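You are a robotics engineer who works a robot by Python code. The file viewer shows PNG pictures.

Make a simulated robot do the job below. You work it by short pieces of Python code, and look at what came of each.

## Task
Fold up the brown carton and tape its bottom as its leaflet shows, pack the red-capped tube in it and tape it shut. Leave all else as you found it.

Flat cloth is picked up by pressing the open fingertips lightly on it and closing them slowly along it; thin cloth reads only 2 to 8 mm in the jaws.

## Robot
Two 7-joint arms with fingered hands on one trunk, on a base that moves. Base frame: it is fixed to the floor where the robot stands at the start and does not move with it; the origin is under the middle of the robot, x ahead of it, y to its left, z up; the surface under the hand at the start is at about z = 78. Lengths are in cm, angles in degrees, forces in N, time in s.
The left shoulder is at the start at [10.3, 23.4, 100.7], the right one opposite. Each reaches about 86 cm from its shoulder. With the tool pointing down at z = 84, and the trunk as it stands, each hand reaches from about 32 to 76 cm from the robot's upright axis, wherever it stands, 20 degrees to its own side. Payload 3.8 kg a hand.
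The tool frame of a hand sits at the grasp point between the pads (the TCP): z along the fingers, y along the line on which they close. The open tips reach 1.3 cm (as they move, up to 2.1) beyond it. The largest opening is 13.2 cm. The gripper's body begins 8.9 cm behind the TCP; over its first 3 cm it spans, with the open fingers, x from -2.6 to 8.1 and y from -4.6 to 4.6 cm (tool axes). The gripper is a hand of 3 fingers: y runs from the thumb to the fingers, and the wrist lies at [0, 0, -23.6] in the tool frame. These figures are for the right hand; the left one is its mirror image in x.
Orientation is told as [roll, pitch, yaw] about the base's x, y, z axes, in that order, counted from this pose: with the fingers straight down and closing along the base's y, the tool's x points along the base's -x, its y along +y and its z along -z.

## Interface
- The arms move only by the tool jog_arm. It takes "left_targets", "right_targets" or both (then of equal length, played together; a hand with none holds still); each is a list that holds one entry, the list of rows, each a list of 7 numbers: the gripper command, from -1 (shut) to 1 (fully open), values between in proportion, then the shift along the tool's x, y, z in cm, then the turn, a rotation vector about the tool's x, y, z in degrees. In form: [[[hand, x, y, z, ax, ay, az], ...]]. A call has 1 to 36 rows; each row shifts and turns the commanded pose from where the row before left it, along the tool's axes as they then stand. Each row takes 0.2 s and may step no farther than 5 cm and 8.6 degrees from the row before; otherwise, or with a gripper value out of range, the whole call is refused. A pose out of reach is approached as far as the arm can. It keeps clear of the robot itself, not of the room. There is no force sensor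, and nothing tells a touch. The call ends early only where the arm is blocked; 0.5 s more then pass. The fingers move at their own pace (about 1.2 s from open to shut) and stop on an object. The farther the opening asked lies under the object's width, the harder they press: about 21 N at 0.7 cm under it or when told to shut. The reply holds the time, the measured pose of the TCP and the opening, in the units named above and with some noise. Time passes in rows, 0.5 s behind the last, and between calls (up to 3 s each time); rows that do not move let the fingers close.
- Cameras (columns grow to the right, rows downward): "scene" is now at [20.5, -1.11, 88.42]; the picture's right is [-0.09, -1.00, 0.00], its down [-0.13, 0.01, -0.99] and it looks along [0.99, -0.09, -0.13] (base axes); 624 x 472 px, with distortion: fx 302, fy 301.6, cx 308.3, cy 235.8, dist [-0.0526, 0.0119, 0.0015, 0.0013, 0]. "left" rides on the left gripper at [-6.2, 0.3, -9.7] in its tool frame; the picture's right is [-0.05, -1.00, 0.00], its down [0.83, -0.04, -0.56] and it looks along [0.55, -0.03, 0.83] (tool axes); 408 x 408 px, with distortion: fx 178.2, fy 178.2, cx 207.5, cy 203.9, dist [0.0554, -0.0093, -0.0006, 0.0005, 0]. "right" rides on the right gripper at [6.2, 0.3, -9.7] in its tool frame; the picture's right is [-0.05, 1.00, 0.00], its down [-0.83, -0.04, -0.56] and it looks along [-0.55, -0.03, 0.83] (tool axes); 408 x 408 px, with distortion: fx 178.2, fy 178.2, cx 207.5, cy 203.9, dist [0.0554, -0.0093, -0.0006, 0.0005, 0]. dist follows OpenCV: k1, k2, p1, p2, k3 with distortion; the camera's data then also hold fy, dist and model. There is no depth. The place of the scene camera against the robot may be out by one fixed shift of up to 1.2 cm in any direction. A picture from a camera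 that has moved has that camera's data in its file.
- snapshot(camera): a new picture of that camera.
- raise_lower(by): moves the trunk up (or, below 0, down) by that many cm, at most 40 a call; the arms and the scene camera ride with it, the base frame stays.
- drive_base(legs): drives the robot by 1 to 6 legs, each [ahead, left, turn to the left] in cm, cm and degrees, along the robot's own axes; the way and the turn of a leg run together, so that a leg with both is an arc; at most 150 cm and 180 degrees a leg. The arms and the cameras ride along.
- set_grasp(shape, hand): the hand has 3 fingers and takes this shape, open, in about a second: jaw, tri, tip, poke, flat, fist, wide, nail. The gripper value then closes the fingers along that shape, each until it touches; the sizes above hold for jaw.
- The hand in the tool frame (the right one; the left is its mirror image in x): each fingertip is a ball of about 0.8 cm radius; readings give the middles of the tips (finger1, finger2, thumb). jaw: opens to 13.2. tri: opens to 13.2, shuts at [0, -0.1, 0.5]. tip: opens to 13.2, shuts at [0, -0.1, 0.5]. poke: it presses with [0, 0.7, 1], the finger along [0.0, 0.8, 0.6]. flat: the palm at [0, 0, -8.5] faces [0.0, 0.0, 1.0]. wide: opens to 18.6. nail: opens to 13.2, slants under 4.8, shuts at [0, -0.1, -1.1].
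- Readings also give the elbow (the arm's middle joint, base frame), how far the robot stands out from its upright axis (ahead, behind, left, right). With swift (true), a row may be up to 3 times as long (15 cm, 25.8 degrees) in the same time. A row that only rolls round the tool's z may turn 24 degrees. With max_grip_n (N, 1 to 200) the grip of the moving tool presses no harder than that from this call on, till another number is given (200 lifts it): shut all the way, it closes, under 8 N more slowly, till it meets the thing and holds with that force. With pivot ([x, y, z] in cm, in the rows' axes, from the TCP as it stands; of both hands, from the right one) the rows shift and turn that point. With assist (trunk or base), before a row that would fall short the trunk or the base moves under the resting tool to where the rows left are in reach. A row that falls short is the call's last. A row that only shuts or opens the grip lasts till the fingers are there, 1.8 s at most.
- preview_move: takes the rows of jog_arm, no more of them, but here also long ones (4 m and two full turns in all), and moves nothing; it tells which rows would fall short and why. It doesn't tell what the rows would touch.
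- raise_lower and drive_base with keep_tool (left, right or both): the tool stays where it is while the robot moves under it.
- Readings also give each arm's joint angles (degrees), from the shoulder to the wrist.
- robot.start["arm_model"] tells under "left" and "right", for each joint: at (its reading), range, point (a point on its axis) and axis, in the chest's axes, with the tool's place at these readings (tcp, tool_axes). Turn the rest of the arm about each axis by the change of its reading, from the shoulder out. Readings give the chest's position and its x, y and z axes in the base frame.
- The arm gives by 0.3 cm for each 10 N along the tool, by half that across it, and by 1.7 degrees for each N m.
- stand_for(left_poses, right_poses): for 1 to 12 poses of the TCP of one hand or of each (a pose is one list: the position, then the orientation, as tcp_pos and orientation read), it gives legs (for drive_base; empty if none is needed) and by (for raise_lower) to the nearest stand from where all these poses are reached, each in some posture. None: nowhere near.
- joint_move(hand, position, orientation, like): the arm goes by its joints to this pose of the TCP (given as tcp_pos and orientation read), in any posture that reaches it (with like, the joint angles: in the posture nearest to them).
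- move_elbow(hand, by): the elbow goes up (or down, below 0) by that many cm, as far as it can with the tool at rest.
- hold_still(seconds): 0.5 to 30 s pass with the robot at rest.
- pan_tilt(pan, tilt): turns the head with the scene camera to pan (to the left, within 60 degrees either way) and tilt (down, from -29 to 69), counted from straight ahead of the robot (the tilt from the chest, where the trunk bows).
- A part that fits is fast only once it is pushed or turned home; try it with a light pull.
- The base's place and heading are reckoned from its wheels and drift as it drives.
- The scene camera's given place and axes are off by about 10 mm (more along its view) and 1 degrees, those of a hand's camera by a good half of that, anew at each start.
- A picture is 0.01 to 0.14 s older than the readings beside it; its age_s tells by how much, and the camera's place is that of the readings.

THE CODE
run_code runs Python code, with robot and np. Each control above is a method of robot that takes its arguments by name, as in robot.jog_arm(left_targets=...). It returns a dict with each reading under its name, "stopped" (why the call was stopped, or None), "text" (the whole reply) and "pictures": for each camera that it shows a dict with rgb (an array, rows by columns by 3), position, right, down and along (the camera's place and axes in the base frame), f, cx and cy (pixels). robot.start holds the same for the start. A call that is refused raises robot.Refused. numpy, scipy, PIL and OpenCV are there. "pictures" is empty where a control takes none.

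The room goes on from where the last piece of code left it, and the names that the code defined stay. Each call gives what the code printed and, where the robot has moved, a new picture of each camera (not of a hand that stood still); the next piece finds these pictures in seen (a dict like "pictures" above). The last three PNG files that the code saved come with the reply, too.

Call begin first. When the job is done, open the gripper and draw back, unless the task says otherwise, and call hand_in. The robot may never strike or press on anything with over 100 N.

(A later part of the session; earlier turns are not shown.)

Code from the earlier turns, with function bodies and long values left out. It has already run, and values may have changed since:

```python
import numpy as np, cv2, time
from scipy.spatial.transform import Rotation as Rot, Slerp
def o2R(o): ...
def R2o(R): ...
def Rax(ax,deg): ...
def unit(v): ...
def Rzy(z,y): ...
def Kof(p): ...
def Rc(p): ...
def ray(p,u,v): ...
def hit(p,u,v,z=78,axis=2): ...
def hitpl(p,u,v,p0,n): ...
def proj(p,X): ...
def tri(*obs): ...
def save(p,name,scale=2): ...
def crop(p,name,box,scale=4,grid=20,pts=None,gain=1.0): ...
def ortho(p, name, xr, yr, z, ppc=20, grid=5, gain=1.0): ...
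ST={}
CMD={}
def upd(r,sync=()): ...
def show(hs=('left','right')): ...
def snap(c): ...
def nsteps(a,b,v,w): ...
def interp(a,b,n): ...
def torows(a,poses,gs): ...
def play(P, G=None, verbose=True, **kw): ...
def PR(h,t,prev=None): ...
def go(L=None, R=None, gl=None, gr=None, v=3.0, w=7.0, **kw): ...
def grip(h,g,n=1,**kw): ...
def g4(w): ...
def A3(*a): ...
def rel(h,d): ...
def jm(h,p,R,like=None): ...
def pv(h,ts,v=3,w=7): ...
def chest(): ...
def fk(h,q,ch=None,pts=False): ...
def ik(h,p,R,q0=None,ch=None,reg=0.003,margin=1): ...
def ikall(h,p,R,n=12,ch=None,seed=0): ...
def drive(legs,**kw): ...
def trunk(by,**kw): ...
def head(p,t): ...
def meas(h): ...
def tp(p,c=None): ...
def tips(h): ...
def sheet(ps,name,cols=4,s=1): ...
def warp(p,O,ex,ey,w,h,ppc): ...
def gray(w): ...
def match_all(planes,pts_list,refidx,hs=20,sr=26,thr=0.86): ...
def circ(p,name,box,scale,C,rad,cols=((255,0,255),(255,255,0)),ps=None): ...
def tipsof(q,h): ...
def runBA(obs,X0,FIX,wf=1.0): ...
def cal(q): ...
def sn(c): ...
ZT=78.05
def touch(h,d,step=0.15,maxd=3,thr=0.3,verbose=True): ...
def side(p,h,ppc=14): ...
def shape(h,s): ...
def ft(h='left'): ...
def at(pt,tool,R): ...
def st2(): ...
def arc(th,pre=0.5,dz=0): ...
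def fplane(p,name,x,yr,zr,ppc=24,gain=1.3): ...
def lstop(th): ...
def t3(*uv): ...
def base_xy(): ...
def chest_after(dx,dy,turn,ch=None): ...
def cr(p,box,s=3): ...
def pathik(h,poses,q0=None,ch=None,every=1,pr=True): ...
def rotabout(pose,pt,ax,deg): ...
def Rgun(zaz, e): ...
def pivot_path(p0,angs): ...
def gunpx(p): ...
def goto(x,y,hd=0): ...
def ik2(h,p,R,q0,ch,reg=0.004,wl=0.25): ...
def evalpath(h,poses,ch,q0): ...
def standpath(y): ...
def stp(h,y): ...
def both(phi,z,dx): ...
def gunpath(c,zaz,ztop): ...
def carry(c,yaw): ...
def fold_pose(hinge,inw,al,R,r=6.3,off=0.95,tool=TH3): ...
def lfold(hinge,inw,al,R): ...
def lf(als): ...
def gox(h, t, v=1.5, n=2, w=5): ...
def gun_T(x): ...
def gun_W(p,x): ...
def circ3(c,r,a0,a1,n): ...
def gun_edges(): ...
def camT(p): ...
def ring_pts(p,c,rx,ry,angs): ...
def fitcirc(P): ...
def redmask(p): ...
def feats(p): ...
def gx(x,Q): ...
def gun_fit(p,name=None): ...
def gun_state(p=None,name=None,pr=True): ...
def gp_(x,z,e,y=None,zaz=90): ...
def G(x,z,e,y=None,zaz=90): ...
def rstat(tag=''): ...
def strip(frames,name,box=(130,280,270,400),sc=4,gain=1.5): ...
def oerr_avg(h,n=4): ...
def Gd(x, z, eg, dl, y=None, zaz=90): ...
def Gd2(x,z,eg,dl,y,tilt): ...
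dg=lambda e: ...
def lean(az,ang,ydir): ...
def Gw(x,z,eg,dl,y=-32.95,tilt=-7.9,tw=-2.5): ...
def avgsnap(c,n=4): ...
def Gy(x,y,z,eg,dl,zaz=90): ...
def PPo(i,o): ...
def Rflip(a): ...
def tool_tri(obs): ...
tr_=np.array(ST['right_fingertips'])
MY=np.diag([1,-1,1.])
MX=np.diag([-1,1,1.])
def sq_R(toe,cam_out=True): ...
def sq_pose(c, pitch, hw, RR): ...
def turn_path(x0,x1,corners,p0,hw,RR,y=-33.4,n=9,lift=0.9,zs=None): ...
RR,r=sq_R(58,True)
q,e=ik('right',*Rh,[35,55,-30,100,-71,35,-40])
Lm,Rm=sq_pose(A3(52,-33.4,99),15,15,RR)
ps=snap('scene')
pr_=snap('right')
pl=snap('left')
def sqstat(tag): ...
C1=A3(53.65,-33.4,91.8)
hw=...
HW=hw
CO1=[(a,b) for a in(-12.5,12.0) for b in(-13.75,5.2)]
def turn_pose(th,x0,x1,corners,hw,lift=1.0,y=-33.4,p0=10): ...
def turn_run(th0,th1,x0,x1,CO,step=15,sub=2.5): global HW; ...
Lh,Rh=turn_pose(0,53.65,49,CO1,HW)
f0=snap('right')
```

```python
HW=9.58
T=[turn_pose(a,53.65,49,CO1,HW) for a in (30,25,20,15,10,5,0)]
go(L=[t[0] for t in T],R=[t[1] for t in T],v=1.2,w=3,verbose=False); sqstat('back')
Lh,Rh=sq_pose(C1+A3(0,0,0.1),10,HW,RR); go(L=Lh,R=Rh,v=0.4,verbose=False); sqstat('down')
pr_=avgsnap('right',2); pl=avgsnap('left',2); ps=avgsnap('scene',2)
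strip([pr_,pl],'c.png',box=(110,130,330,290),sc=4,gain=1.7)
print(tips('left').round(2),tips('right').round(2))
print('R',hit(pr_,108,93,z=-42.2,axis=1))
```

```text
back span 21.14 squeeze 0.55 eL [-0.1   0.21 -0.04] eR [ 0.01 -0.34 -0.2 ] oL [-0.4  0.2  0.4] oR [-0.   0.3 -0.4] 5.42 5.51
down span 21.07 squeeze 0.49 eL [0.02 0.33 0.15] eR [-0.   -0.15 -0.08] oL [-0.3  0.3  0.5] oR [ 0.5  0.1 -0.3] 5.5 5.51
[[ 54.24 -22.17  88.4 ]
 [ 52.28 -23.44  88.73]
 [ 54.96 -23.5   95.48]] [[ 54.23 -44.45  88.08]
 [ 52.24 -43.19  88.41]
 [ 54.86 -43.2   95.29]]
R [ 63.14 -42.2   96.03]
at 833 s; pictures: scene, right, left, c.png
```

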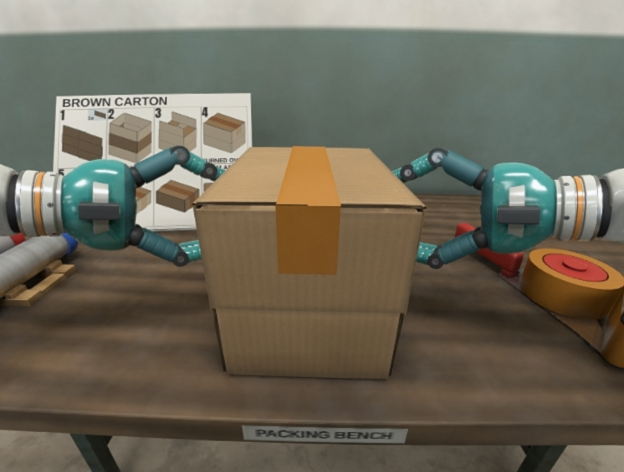

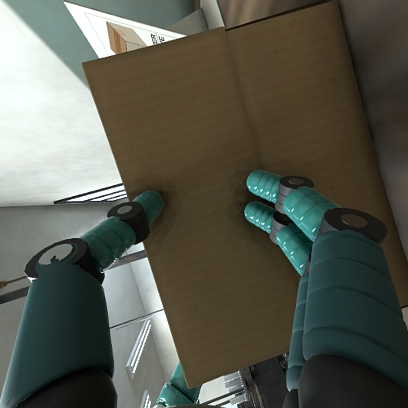

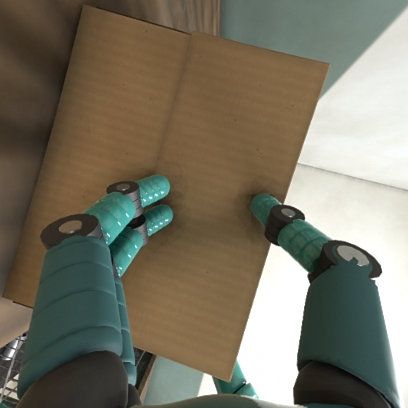

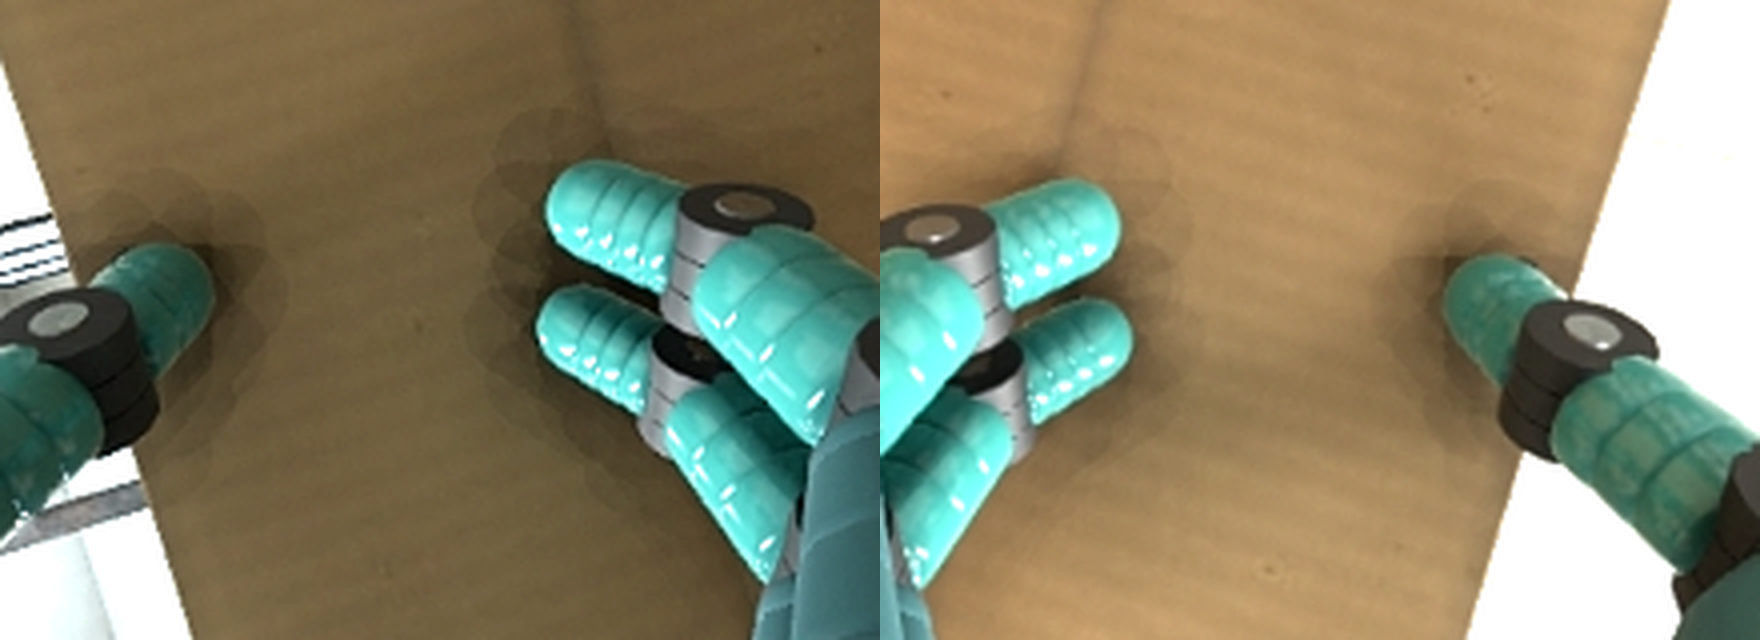

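```python
RR0=RR.copy()
def sq_pose(c,pitch,hw,RR,ex=None):
    ex=EX if ex is None else ex
    T=tr_@RR.T; i=int(np.argmax(T[:2,1])); m=(T[i]+T[2])/2
    E=Rax([1,0,0],ex); M=Rax([0,1,0],pitch); pr=M@(A3(0,-hw,0)-E@m); R=M@E@RR
    return (np.array(c)+MY@pr,MY@R@MX),(np.array(c)+pr,R)
EX=0
Lh,Rh=sq_pose(C1,10,10.5,RR); go(L=Lh,R=Rh,v=0.5,verbose=False); sqstat('open')
EX=3.0
Lh,Rh=sq_pose(C1,10,10.5,RR); go(L=Lh,R=Rh,v=0.5,verbose=False); sqstat('open')
print(tips('right').round(2))
for hw in (10.0,9.85,9.7,9.55,9.4,9.25):
    Lh,Rh=sq_pose(C1,10,hw,RR); go(L=Lh,R=Rh,v=0.6,verbose=False); s=sqstat(hw)
    if s>0.65: break
HW=hw; print(oerr_avg('left',2),oerr_avg('right',2))
strip([avgsnap('right',2),avgsnap('left',2)],'c.png',box=(110,130,330,290),sc=4,gain=1.7)
```

```text
open span 22.35 squeeze -0.08 eL [-0.09 -0.01  0.03] eR [-0.01  0.07 -0.07] oL [-0.1  0.1  0.2] oR [0.  0.1 0.1] 5.5 5.44
open span 22.34 squeeze -0.09 eL [-0.07 -0.01  0.09] eR [ 0.04  0.07 -0.04] oL [-0.1 -0.   0.1] oR [-0.1  0.  -0.2] 5.5 5.44
[[ 54.26 -44.99  87.96]
 [ 52.31 -43.68  88.29]
 [ 54.91 -43.96  95.05]]
10.0 span 21.48 squeeze 0.05 eL [ 0.02  0.13 -0.01] eR [-0.11  0.07  0.04] oL [ 0.  -0.1  0.2] oR [-0.2 -0.1 -0.2] 5.54 5.5
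9.85 span 21.42 squeeze 0.30 eL [ 0.03  0.23 -0.03] eR [-0.09 -0.08  0.02] oL [0.1 0.  0.2] oR [-0.2 -0.  -0.3] 5.54 5.5
9.7 span 21.67 squeeze 0.85 eL [ 0.05  0.44 -0.08] eR [-0.09 -0.41  0.03] oL [ 0.4 -0.1  0.1] oR [-0.4  0.2 -0.2] 5.54 5.51
(array([-0.36, -0.25,  0.32]), array([ 0.06,  0.42, -0.08])) (array([-0.34,  0.29, -0.  ]), array([-0.1 , -0.39, -0.  ]))
at 839 s; pictures: scene, c.png
```

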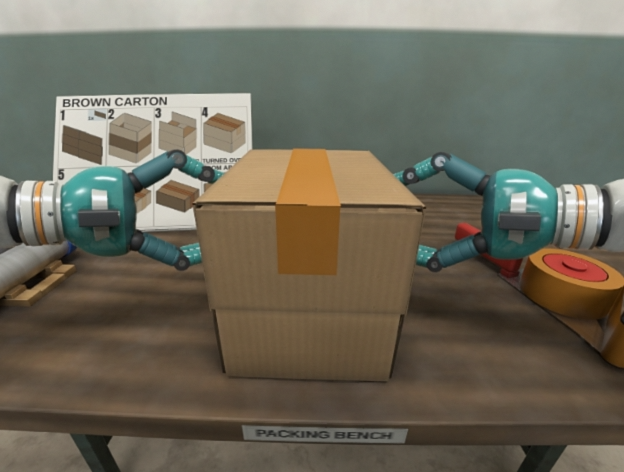

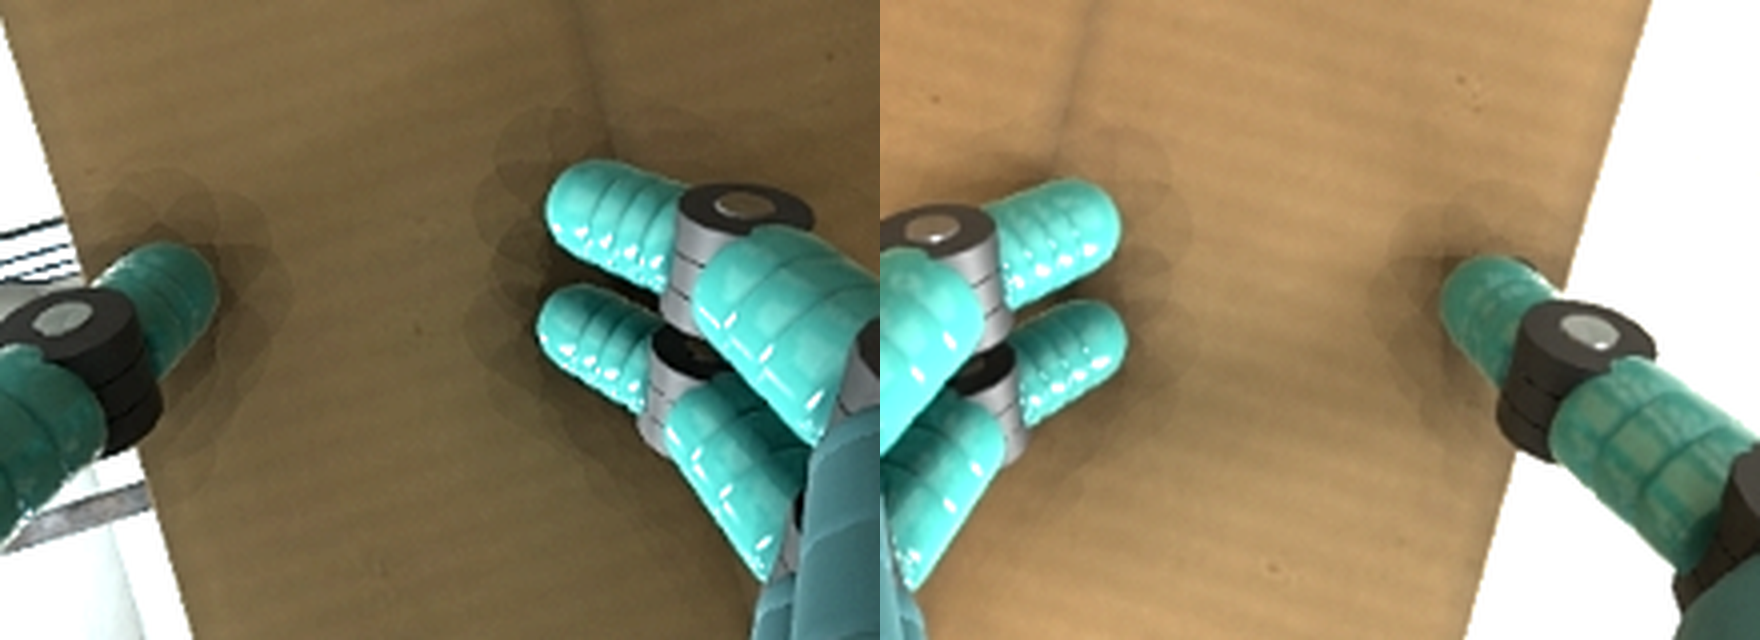

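```python
def sq_pose(c,pitch,hw,RR):
    T=tr_@RR.T; i=int(np.argmax(T[:2,1])); m=(T[i]+T[2])/2; M=Rax([0,1,0],pitch)
    E=Rax([1,0,0],1.6); pr=M@(A3(0,-hw,0)-E@m); R=M@E@RR
    E2=Rax([1,0,0],7.0); pl=M@(A3(0,-hw+0.1,0)-E2@T[i]); R2=M@E2@RR
    return (np.array(c)+MY@pl,MY@R2@MX),(np.array(c)+pr,R)
go(L=rel('left',A3(0,1.2,0)),R=rel('right',A3(0,-1.0,0)),v=0.5,verbose=False)
C1=A3(53.65,-33.4,91.6)
Lh,Rh=sq_pose(C1,10,10.7,RR); go(L=Lh,R=Rh,v=1.0,w=3,verbose=False); sqstat('open')
print(tips('left').round(2),tips('right').round(2))
for hw in (10.1,9.9,9.75,9.6,9.45,9.3):
    Lh,Rh=sq_pose(C1,10,hw,RR); go(L=Lh,R=Rh,v=0.6,verbose=False); s=sqstat(hw)
    if s>0.65: break
HW=hw
pr_=snap('right'); print('R wall corners in px below'); strip([pr_,snap('left')],'c.png',box=(0,0,408,408),sc=2,gain=1.3)
```

```text
open span 22.98 squeeze -0.17 eL [-0.06 -0.02 -0.  ] eR [-0.08  0.15  0.04] oL [ 0.3  0.1 -0.1] oR [ 0.2  0.1 -0.1] 5.49 5.49
[[ 55.5  -21.47  91.17]
 [ 53.56 -22.74  91.55]
 [ 56.19 -22.    98.35]] [[ 54.14 -45.18  87.87]
 [ 52.22 -43.82  88.2 ]
 [ 54.8  -44.01  94.93]]
10.1 span 22.07 squeeze 0.12 eL [-0.    0.06  0.04] eR [ 0.09 -0.06  0.03] oL [ 0.3  0.1 -0.1] oR [ 0.2  0.1 -0.1] 5.49 5.49
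9.9 span 21.62 squeeze 0.07 eL [-0.01  0.09 -0.03] eR [-0.06  0.02 -0.03] oL [0.2 0.  0. ] oR [ 0.1  0.  -0.1] 5.49 5.49
9.75 span 21.59 squeeze 0.34 eL [ 0.01  0.23 -0.05] eR [-0.07 -0.11 -0.06] oL [ 0.5 -0.  -0. ] oR [-0.   0.1 -0.1] 5.49 5.49
9.6 span 21.58 squeeze 0.63 eL [-0.02  0.38 -0.04] eR [-0.06 -0.24 -0.08] oL [ 0.6 -0.1  0. ] oR [-0.  -0.  -0.1] 5.49 5.47
9.45 span 21.51 squeeze 0.86 eL [ 0.01  0.55 -0.03] eR [-0.04 -0.31  0.13] oL [ 0.8 -0.   0. ] oR [-0.2  0.  -0.3] 5.51 5.47
R wall corners in px below
at 843 s; pictures: scene, left, c.png
```

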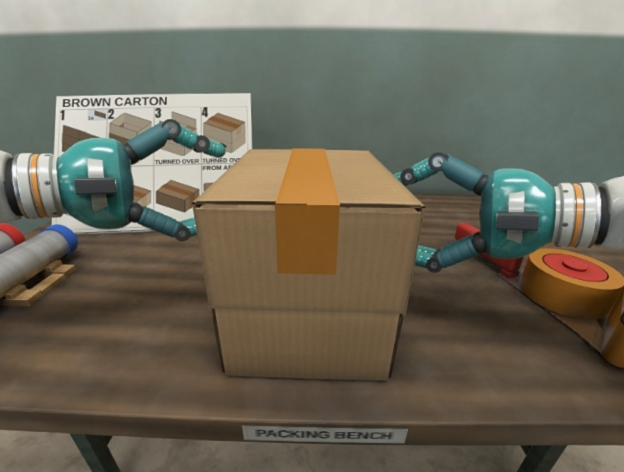

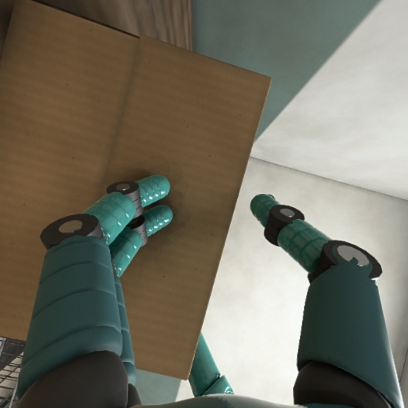

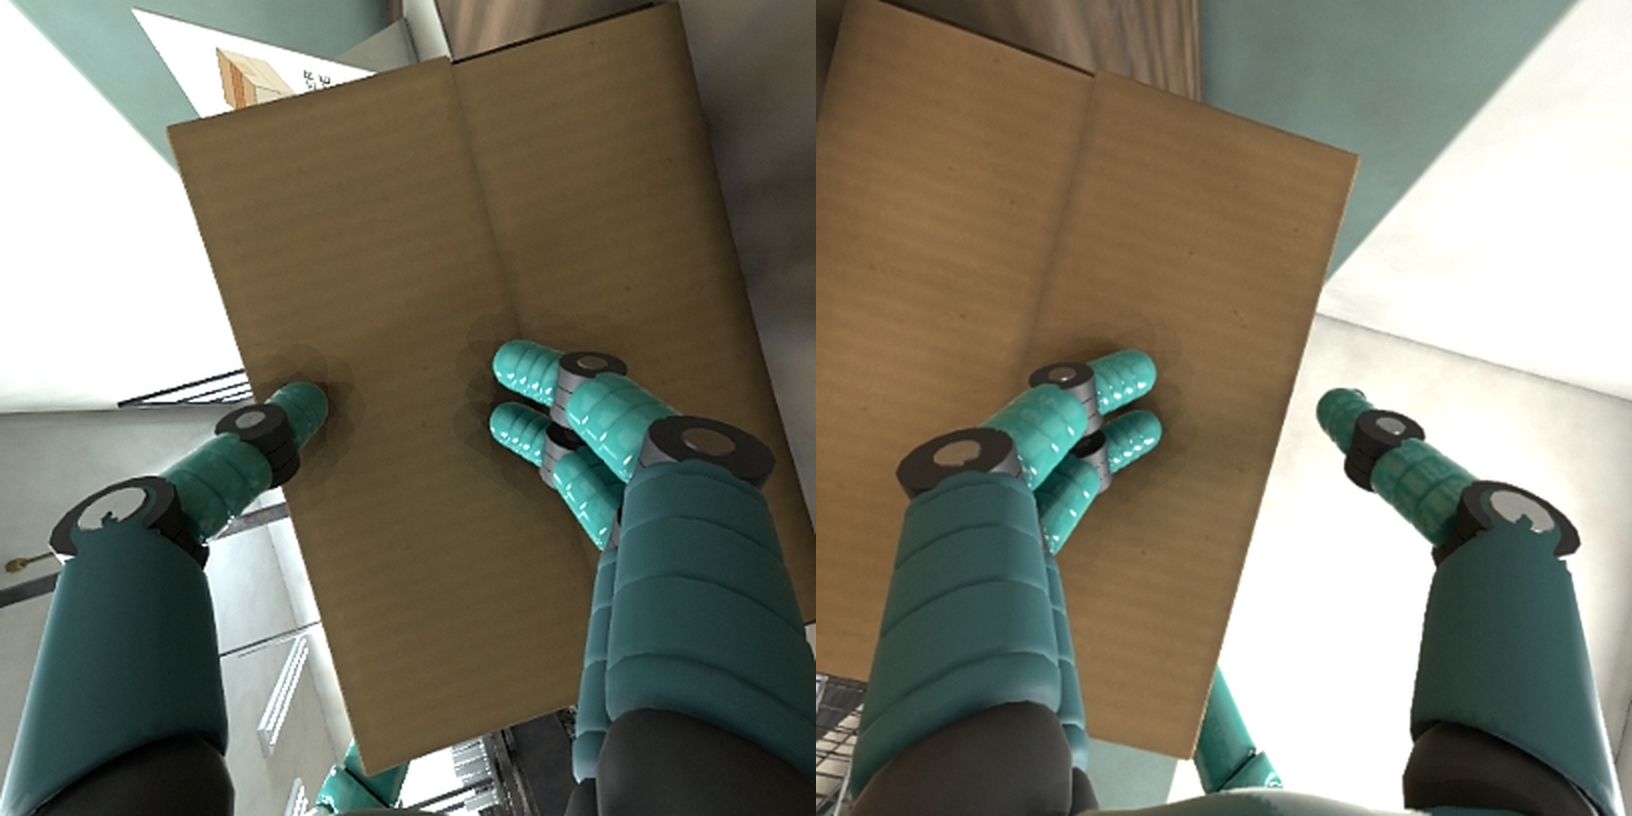

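```python
CO1=[(a,b) for a in(-12.1,12.4) for b in(-13.55,5.4)]
Lh,Rh=turn_pose(0,53.65,49,CO1,HW); go(L=Lh,R=Rh,v=0.5,verbose=False); sqstat('lift'); f0=snap('right')
turn_run(0,15,53.65,49,CO1)
strip([f0,snap('right')],'c.png',box=(0,0,408,408),sc=2,gain=1.3)
```

```text
lift span 21.59 squeeze 0.94 eL [ 0.01  0.44 -0.17] eR [ 0.16 -0.5  -0.  ] oL [ 0.9 -0.1 -0. ] oR [-0.4 -0.  -0.3] 5.52 5.49
15 span 21.69 squeeze 1.04 eL [ 0.06  0.63 -0.06] eR [ 0.16 -0.4  -0.04] oL [ 0.6 -0.3  0.2] oR [-0.3 -0.1 -0.1] 5.52 5.49
at 846 s; pictures: scene, right, left, c.png
```

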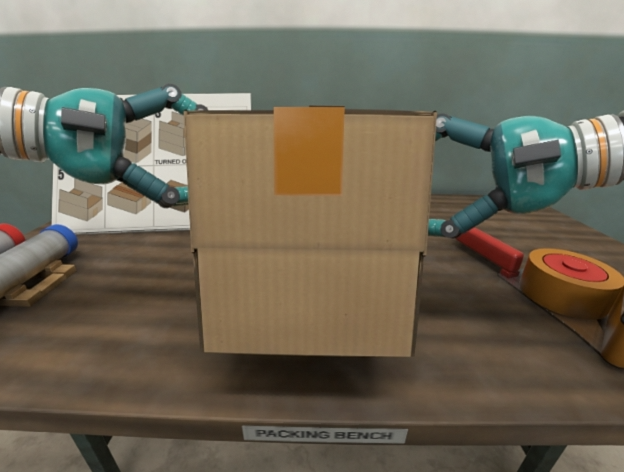

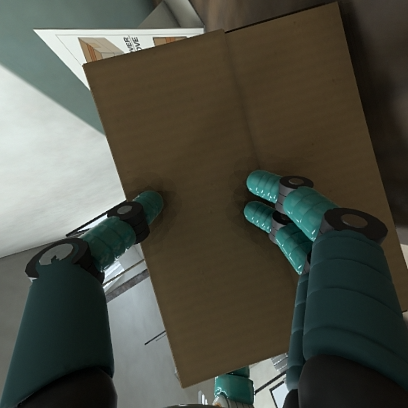

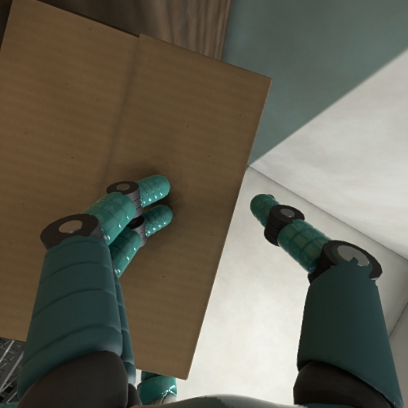

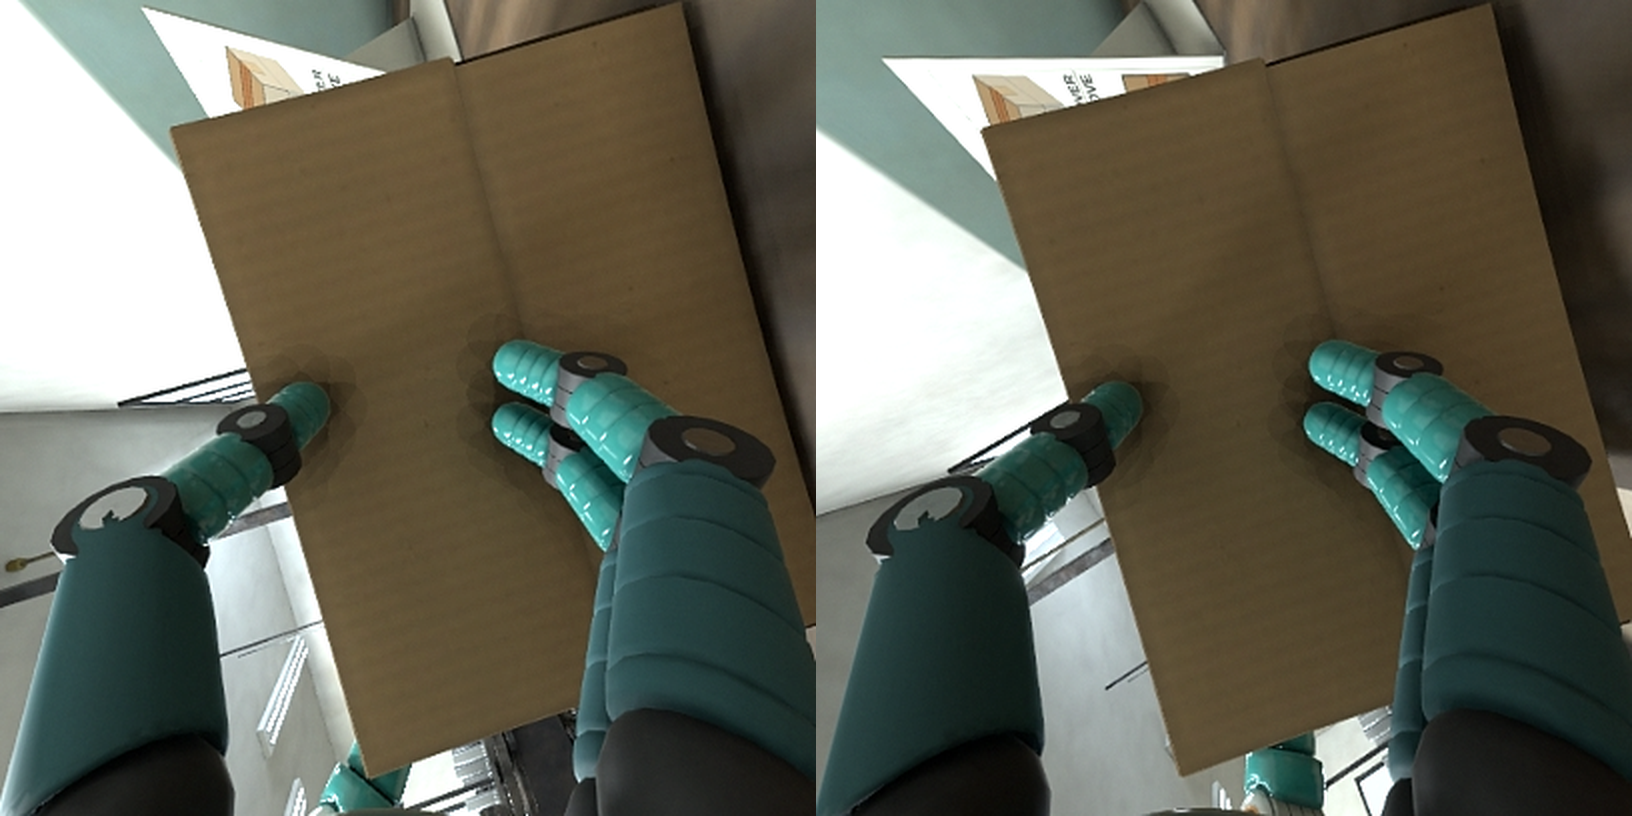

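```python
HW+=0.05
turn_run(15,90,53.65,49,CO1)
strip([f0,snap('right')],'c.png',box=(0,0,408,408),sc=2,gain=1.3); show()
```

```text
30 span 21.64 squeeze 0.89 eL [ 0.08  0.5  -0.04] eR [ 0.09 -0.39 -0.07] oL [ 0.7 -0.2 -0.1] oR [-0.1 -0.2  0.1] 5.52 5.51
45 span 21.72 squeeze 0.97 eL [ 0.07  0.52 -0.13] eR [ 0.04 -0.45 -0.14] oL [ 0.4 -0.2 -0. ] oR [-0.1 -0.3  0. ] 5.47 5.54
60 span 21.49 squeeze 0.74 eL [0.01 0.41 0.1 ] eR [ 0.1  -0.33 -0.15] oL [ 0.5 -0.3 -0.2] oR [-0.2  0.1 -0.1] 5.53 5.49
75 span 21.82 squeeze 1.07 eL [-0.04  0.6  -0.  ] eR [ 0.03 -0.47 -0.05] oL [0.3 0.1 0. ] oR [-0.3 -0.2  0.2] 5.49 5.49
90 span 21.51 squeeze 0.76 eL [0.03 0.49 0.12] eR [ 0.03 -0.28  0.08] oL [ 0.  -0.2  0. ] oR [ 0.1 -0.1  0.3] 5.51 5.56
L p [ 52.23 -22.38  90.06] z [-0.11 -0.85 -0.52] y [-0.97 -0.02  0.23] w 5.51 err [0.03 0.49 0.12] [ 0.  -0.2  0. ] q [65.0, 46.6, -52.3, 61.1, -50.0, 72.4, 18.5]
R p [ 48.95 -43.89  91.34] z [-0.19  0.84 -0.5 ] y [-0.97 -0.08  0.23] w 5.56 err [ 0.03 -0.28  0.08] [ 0.1 -0.1  0.3] q [63.0, 48.9, -50.7, 67.8, -49.8, 74.9, 18.6]
at 854 s; pictures: scene, right, left, c.png
```

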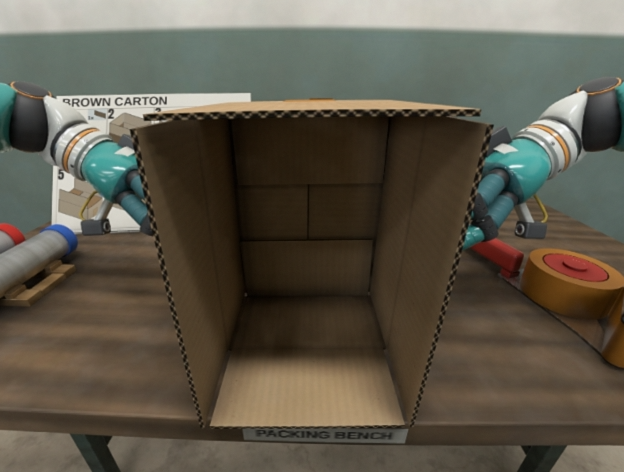

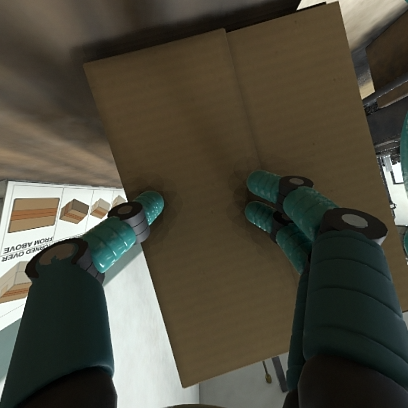

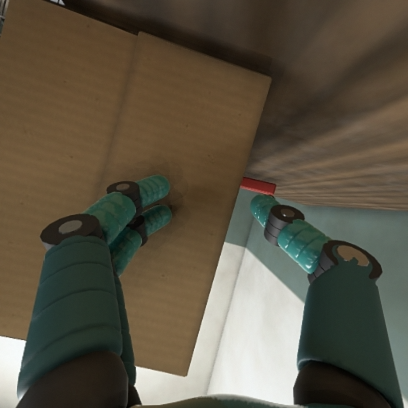

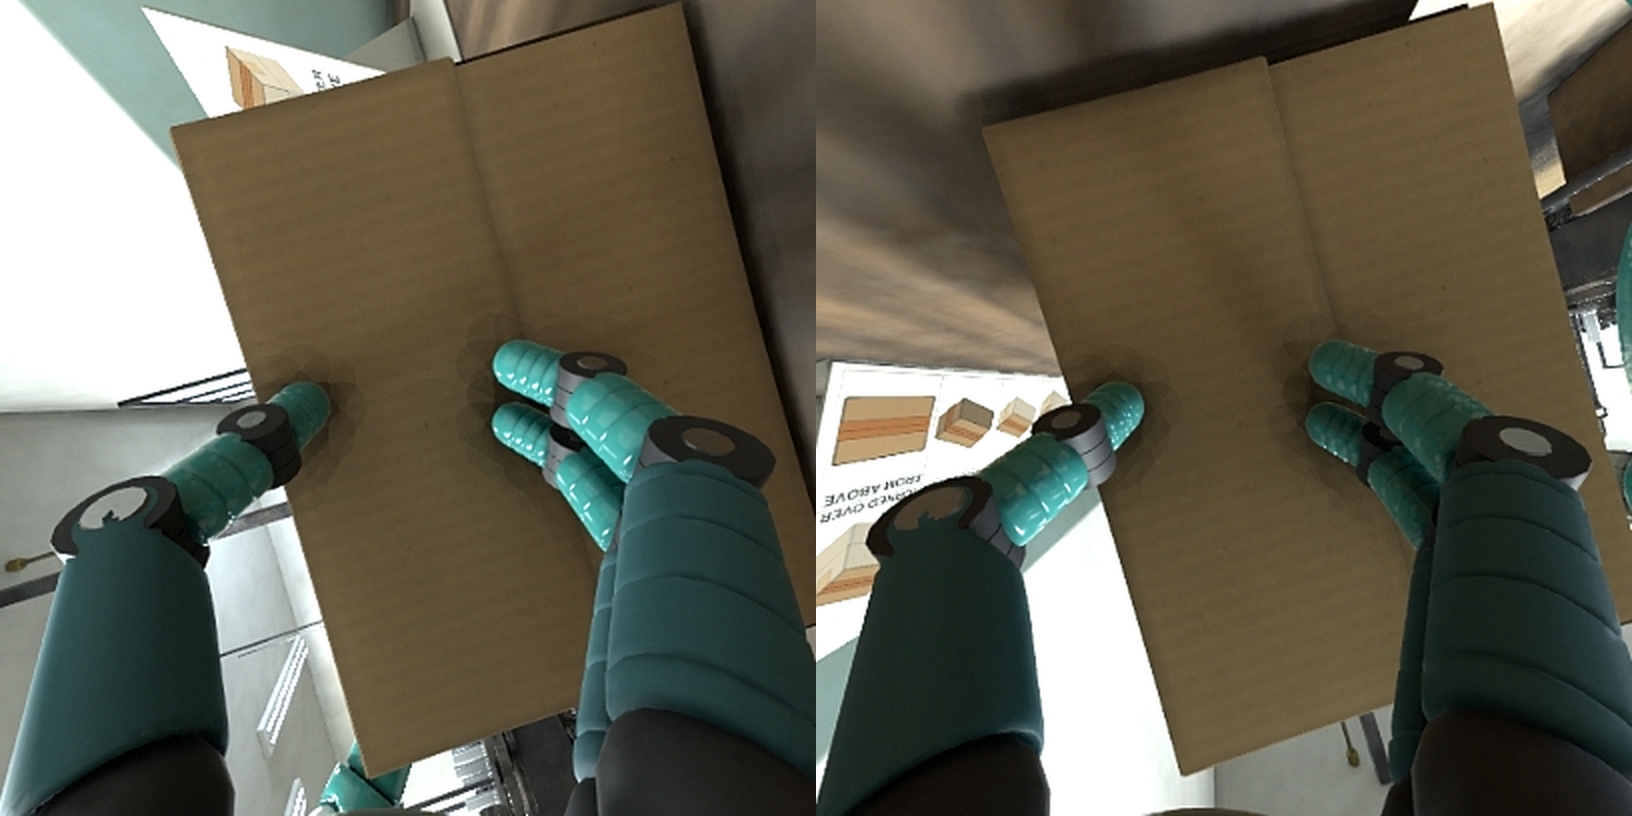

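```python
for z in (90.9,90.55,90.35):
    Lh,Rh=sq_pose(A3(49,-33.4,z),100,HW,RR); go(L=Lh,R=Rh,v=0.3,verbose=False); sqstat(z)
f1=snap('right')
Lh,Rh=sq_pose(A3(49,-33.4,90.35),100,10.2,RR); go(L=Lh,R=Rh,v=0.3,verbose=False)
Lh,Rh=sq_pose(A3(49,-33.4,90.35),100,12,RR); go(L=Lh,R=Rh,v=1,verbose=False)
f2=snap('right')
T=[sq_pose(A3(49-1.7*s,-33.4,90.35),100-90*s,12,RR) for s in np.linspace(0.1,1,10)]
go(L=[t[0] for t in T],R=[t[1] for t in T],v=2,w=5)
pr_=snap('right'); pl=snap('left')
strip([f1,pr_],'c.png',box=(0,0,408,408),sc=2,gain=1.3); crop(pl,'b.png',(0,0,408,408),2,grid=0)
```

```text
90.9 span 21.48 squeeze 0.73 eL [0.19 0.51 0.1 ] eR [ 0.09 -0.22  0.09] oL [ 0.  -0.2  0. ] oR [ 0.  -0.1  0.2] 5.52 5.56
90.55 span 21.69 squeeze 0.94 eL [0.13 0.52 0.  ] eR [ 0.15 -0.42 -0.13] oL [ 0.1 -0.1  0. ] oR [ 0.  -0.1  0.2] 5.53 5.48
90.35 span 21.69 squeeze 0.94 eL [-0.03  0.5   0.35] eR [-0.1  -0.44  0.06] oL [-0.1  0.   0.2] oR [ 0.2 -0.2  0.3] 5.54 5.54
L p [ 48.84 -20.3   93.68] z [ 0.52 -0.85 -0.11] y [-0.23 -0.02 -0.97] w 5.54 err [0.03 0.06 0.13] [ 0.2 -0.1  0.4] q [23.1, 47.4, -20.7, 103.6, -63.9, 29.9, -55.8]
R p [ 47.44 -45.98  90.25] z [ 0.5   0.84 -0.19] y [-0.24 -0.08 -0.97] w 5.43 err [-0.05  0.13 -0.02] [-0. -0. -0.] q [22.0, 48.4, -23.5, 103.6, -67.3, 29.7, -56.9]
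at 863 s; pictures: scene, right, left, c.png, b.png
```

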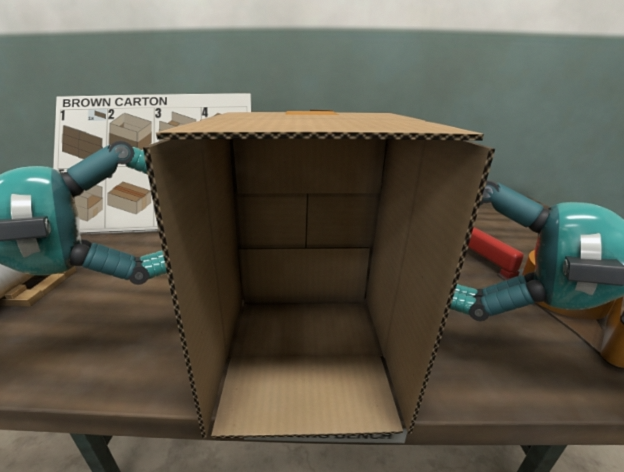

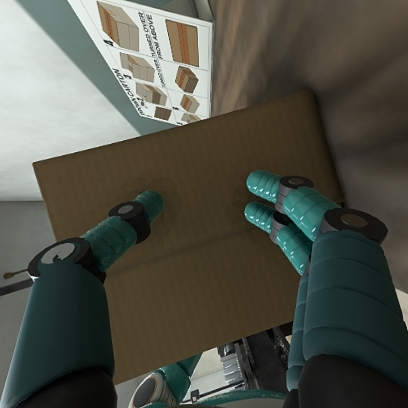

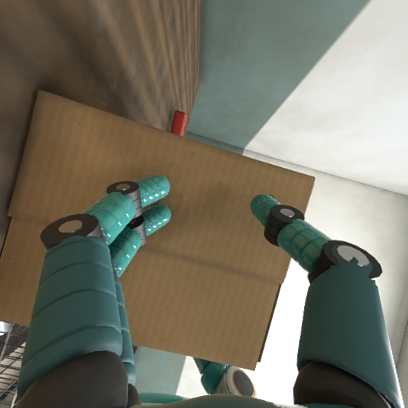

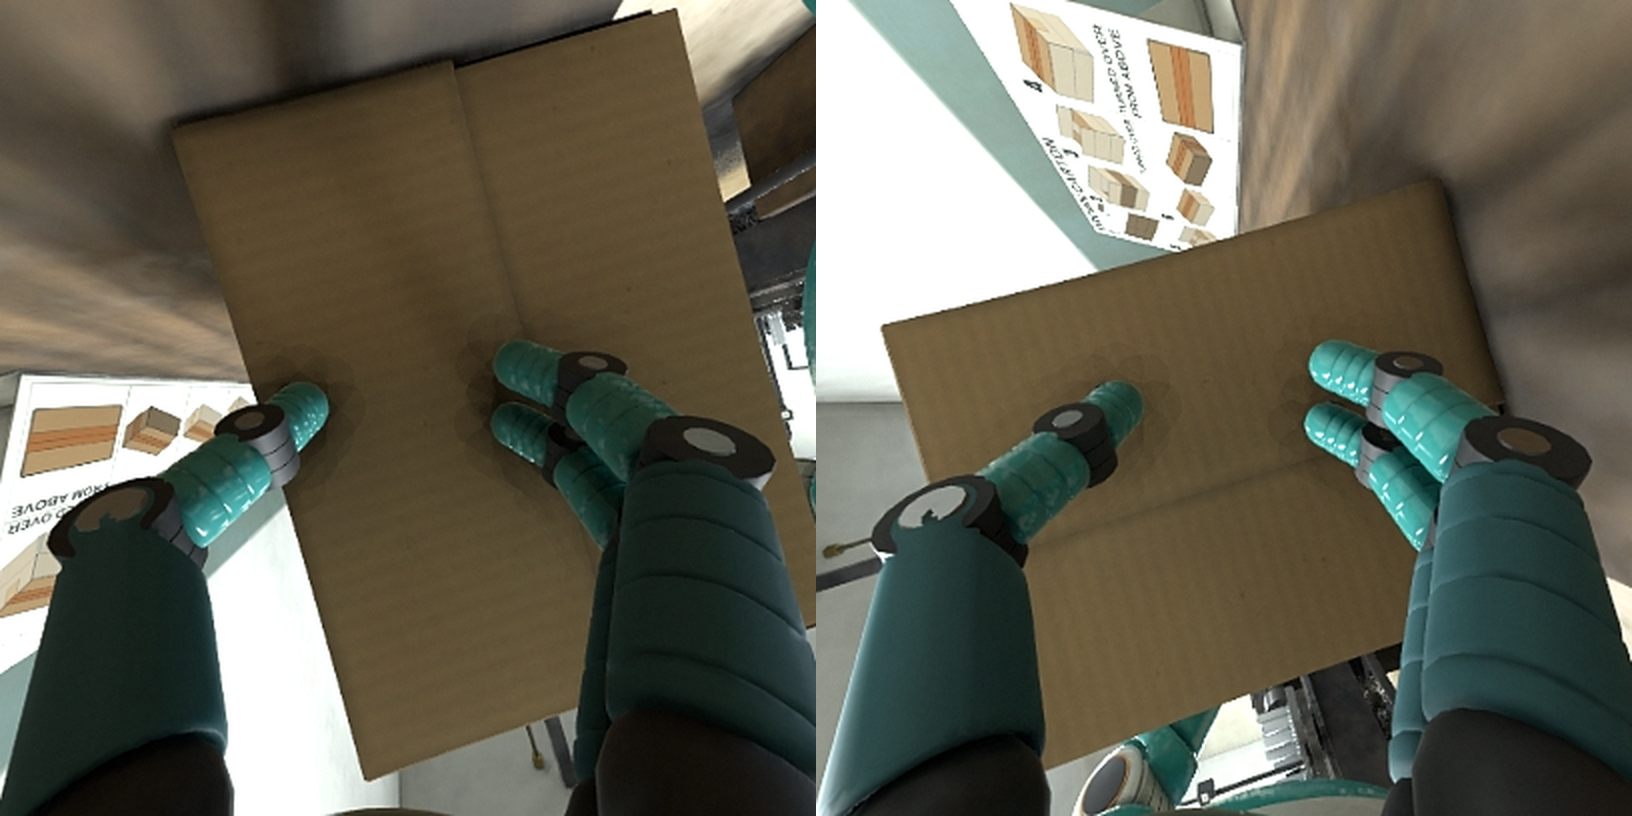

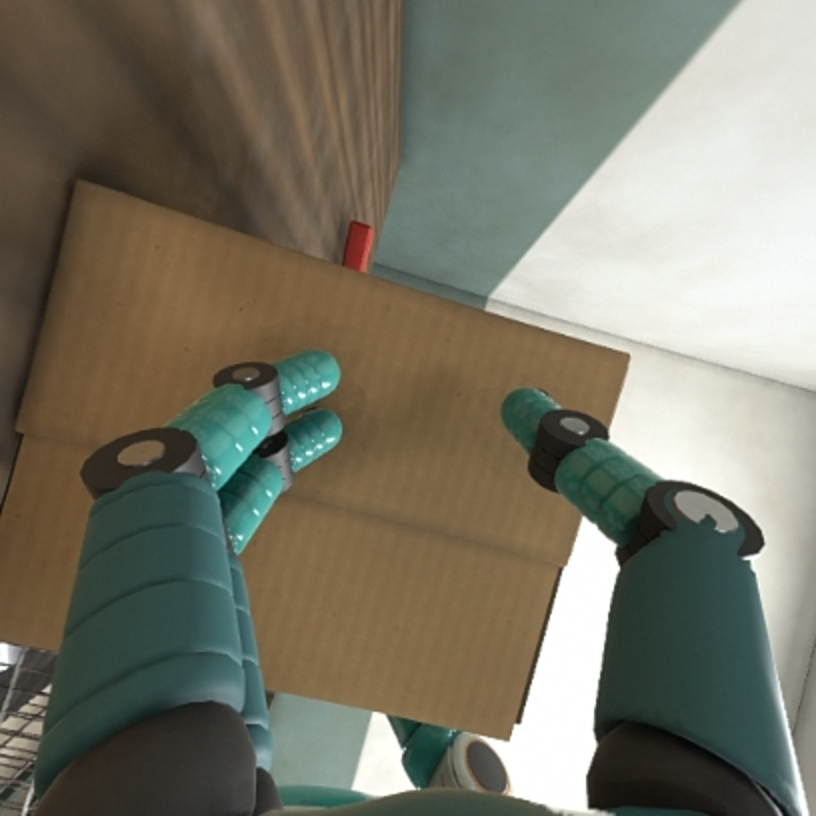

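```python
drive([[4.5,0,0]],keep_tool='both'); print(base_xy())
pr_=snap('right'); pl=snap('left')
CO2=[(a,b) for a in(-11.8,7.1) for b in(-12.2,12.2)]
for k,h in enumerate(('left','right')):
    poses=[turn_pose(a,47.3,53.3,CO2,9.5)[k] for a in range(0,91,10)]
    we,wm,j,Q=evalpath(h,poses,chest(),ST[h+'_joint angles']); print(h,we,wm,j,Q[-1].round())
C2=A3(47.3,-33.4,90.25)
for hw in (10.8,10.2,9.95,9.8,9.65,9.5,9.35):
    Lh,Rh=sq_pose(C2,10,hw,RR); go(L=Lh,R=Rh,v=0.6,verbose=False); s=sqstat(hw)
    if s>0.7: break
HW=hw
f0=snap('right'); crop(f0,'c.png',(0,0,408,408),2,grid=0,gain=1.3,pts=[A3(x,-42.2,z) for x in(54.4,44.1,35.6) for z in(78.05,102.35)])
```

```text
None [] [-1.2, -33.37, -6.1] [49.2, 28.0, 55.9, 56.4]
(array([  2.35, -33.31,   0.  ]), 0.0)
left 0.01 30 18 [ 62.  41. -53.  54. -51.  72.  12.]
right 0.01 29 20 [ 59.  44. -49.  62. -53.  75.  14.]
10.8 span 23.70 squeeze 0.35 eL [-0.16  0.17  0.04] eR [ 0.03 -0.18  0.09] oL [ 0.1 -0.  -0.2] oR [ 0.   0.1 -0. ] 5.54 5.43
10.2 span 22.46 squeeze 0.31 eL [-0.2   0.07  0.02] eR [ 0.08 -0.24 -0.06] oL [ 0.1 -0.  -0.3] oR [ 0.   0.1 -0.1] 5.54 5.43
9.95 span 21.70 squeeze 0.05 eL [-0.12 -0.    0.08] eR [ 0.06 -0.05 -0.08] oL [ 0.  -0.1 -0. ] oR [ 0.   0.1 -0. ] 5.54 5.43
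9.8 span 21.71 squeeze 0.36 eL [0.01 0.2  0.03] eR [ 0.07 -0.15 -0.06] oL [ 0.2 -0.1 -0.1] oR [ 0.3  0.1 -0.1] 5.53 5.47
9.65 span 21.49 squeeze 0.44 eL [-0.15  0.14 -0.  ] eR [ 0.18 -0.29 -0.  ] oL [ 0.5 -0.  -0.2] oR [ 0.1  0.  -0.1] 5.53 5.54
9.5 span 21.44 squeeze 0.69 eL [0.03 0.3  0.04] eR [ 0.17 -0.38  0.05] oL [ 0.4 -0.2 -0. ] oR [ 0.2 -0.  -0.4] 5.52 5.46
9.35 span 21.51 squeeze 1.06 eL [0.05 0.49 0.05] eR [ 0.27 -0.57  0.05] oL [ 0.8 -0.  -0.2] oR [ 0.1  0.  -0.4] 5.52 5.44
at 870 s; pictures: scene, right, left, c.png
```

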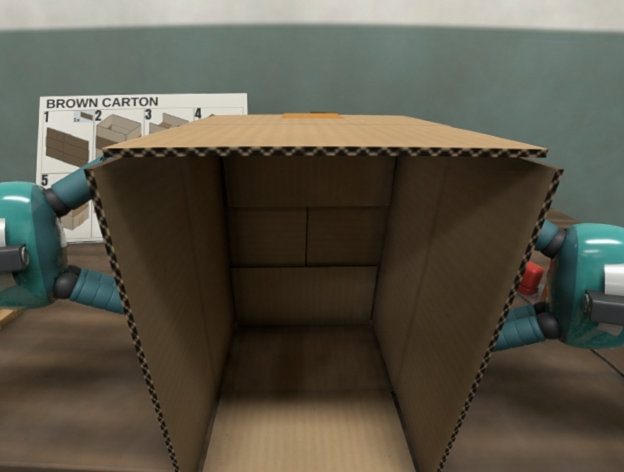

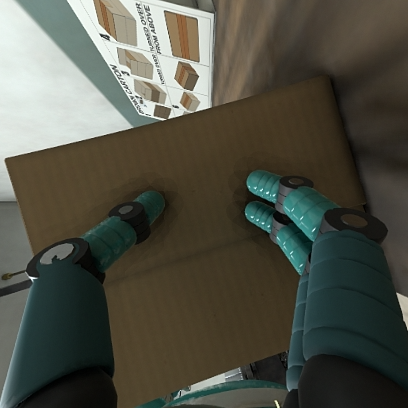

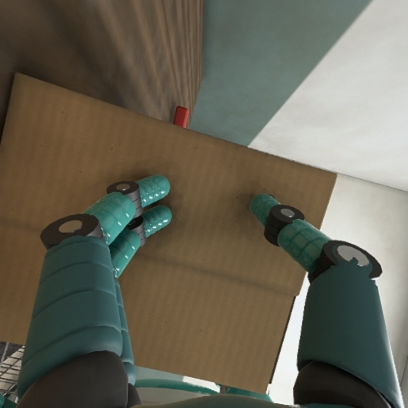

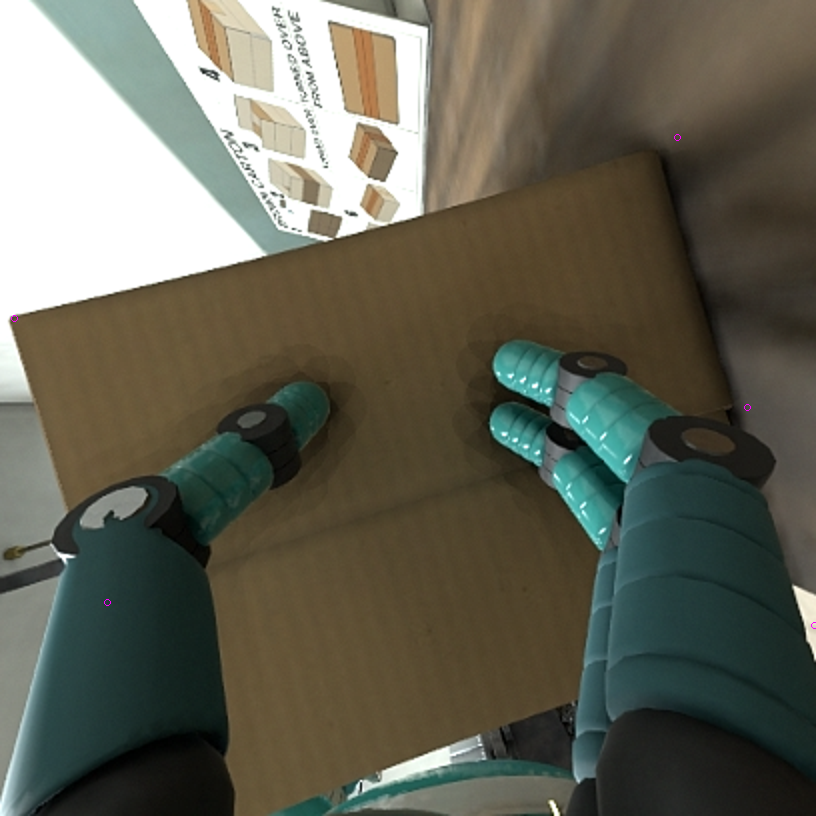

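```python
HW=9.42
Lh,Rh=turn_pose(0,47.3,53.3,CO2,HW); go(L=Lh,R=Rh,v=0.5,verbose=False); sqstat('lift'); f0=snap('right')
turn_run(0,30,47.3,53.3,CO2); f1=snap('right')
a=cv2.cvtColor(f0['rgb'],cv2.COLOR_RGB2GRAY); b=cv2.cvtColor(f1['rgb'],cv2.COLOR_RGB2GRAY)
strip([f0,f1],'c.png',box=(0,0,408,408),sc=2,gain=1.3)
```

```text
lift span 21.55 squeeze 0.96 eL [ 0.06  0.47 -0.11] eR [ 0.18 -0.49 -0.17] oL [ 0.9 -0.1 -0.2] oR [-0.1  0.  -0.3] 5.54 5.42
15 span 21.45 squeeze 0.86 eL [-0.15  0.38 -0.15] eR [ 0.12 -0.47 -0.01] oL [ 0.5 -0.2 -0.1] oR [-0.3 -0.1 -0.3] 5.57 5.5
30 span 21.64 squeeze 1.05 eL [-0.07  0.52  0.02] eR [ 0.09 -0.53 -0.02] oL [ 0.7 -0.  -0.2] oR [-0.2 -0.3 -0.3] 5.5 5.51
at 874 s; pictures: scene, right, left, c.png
```

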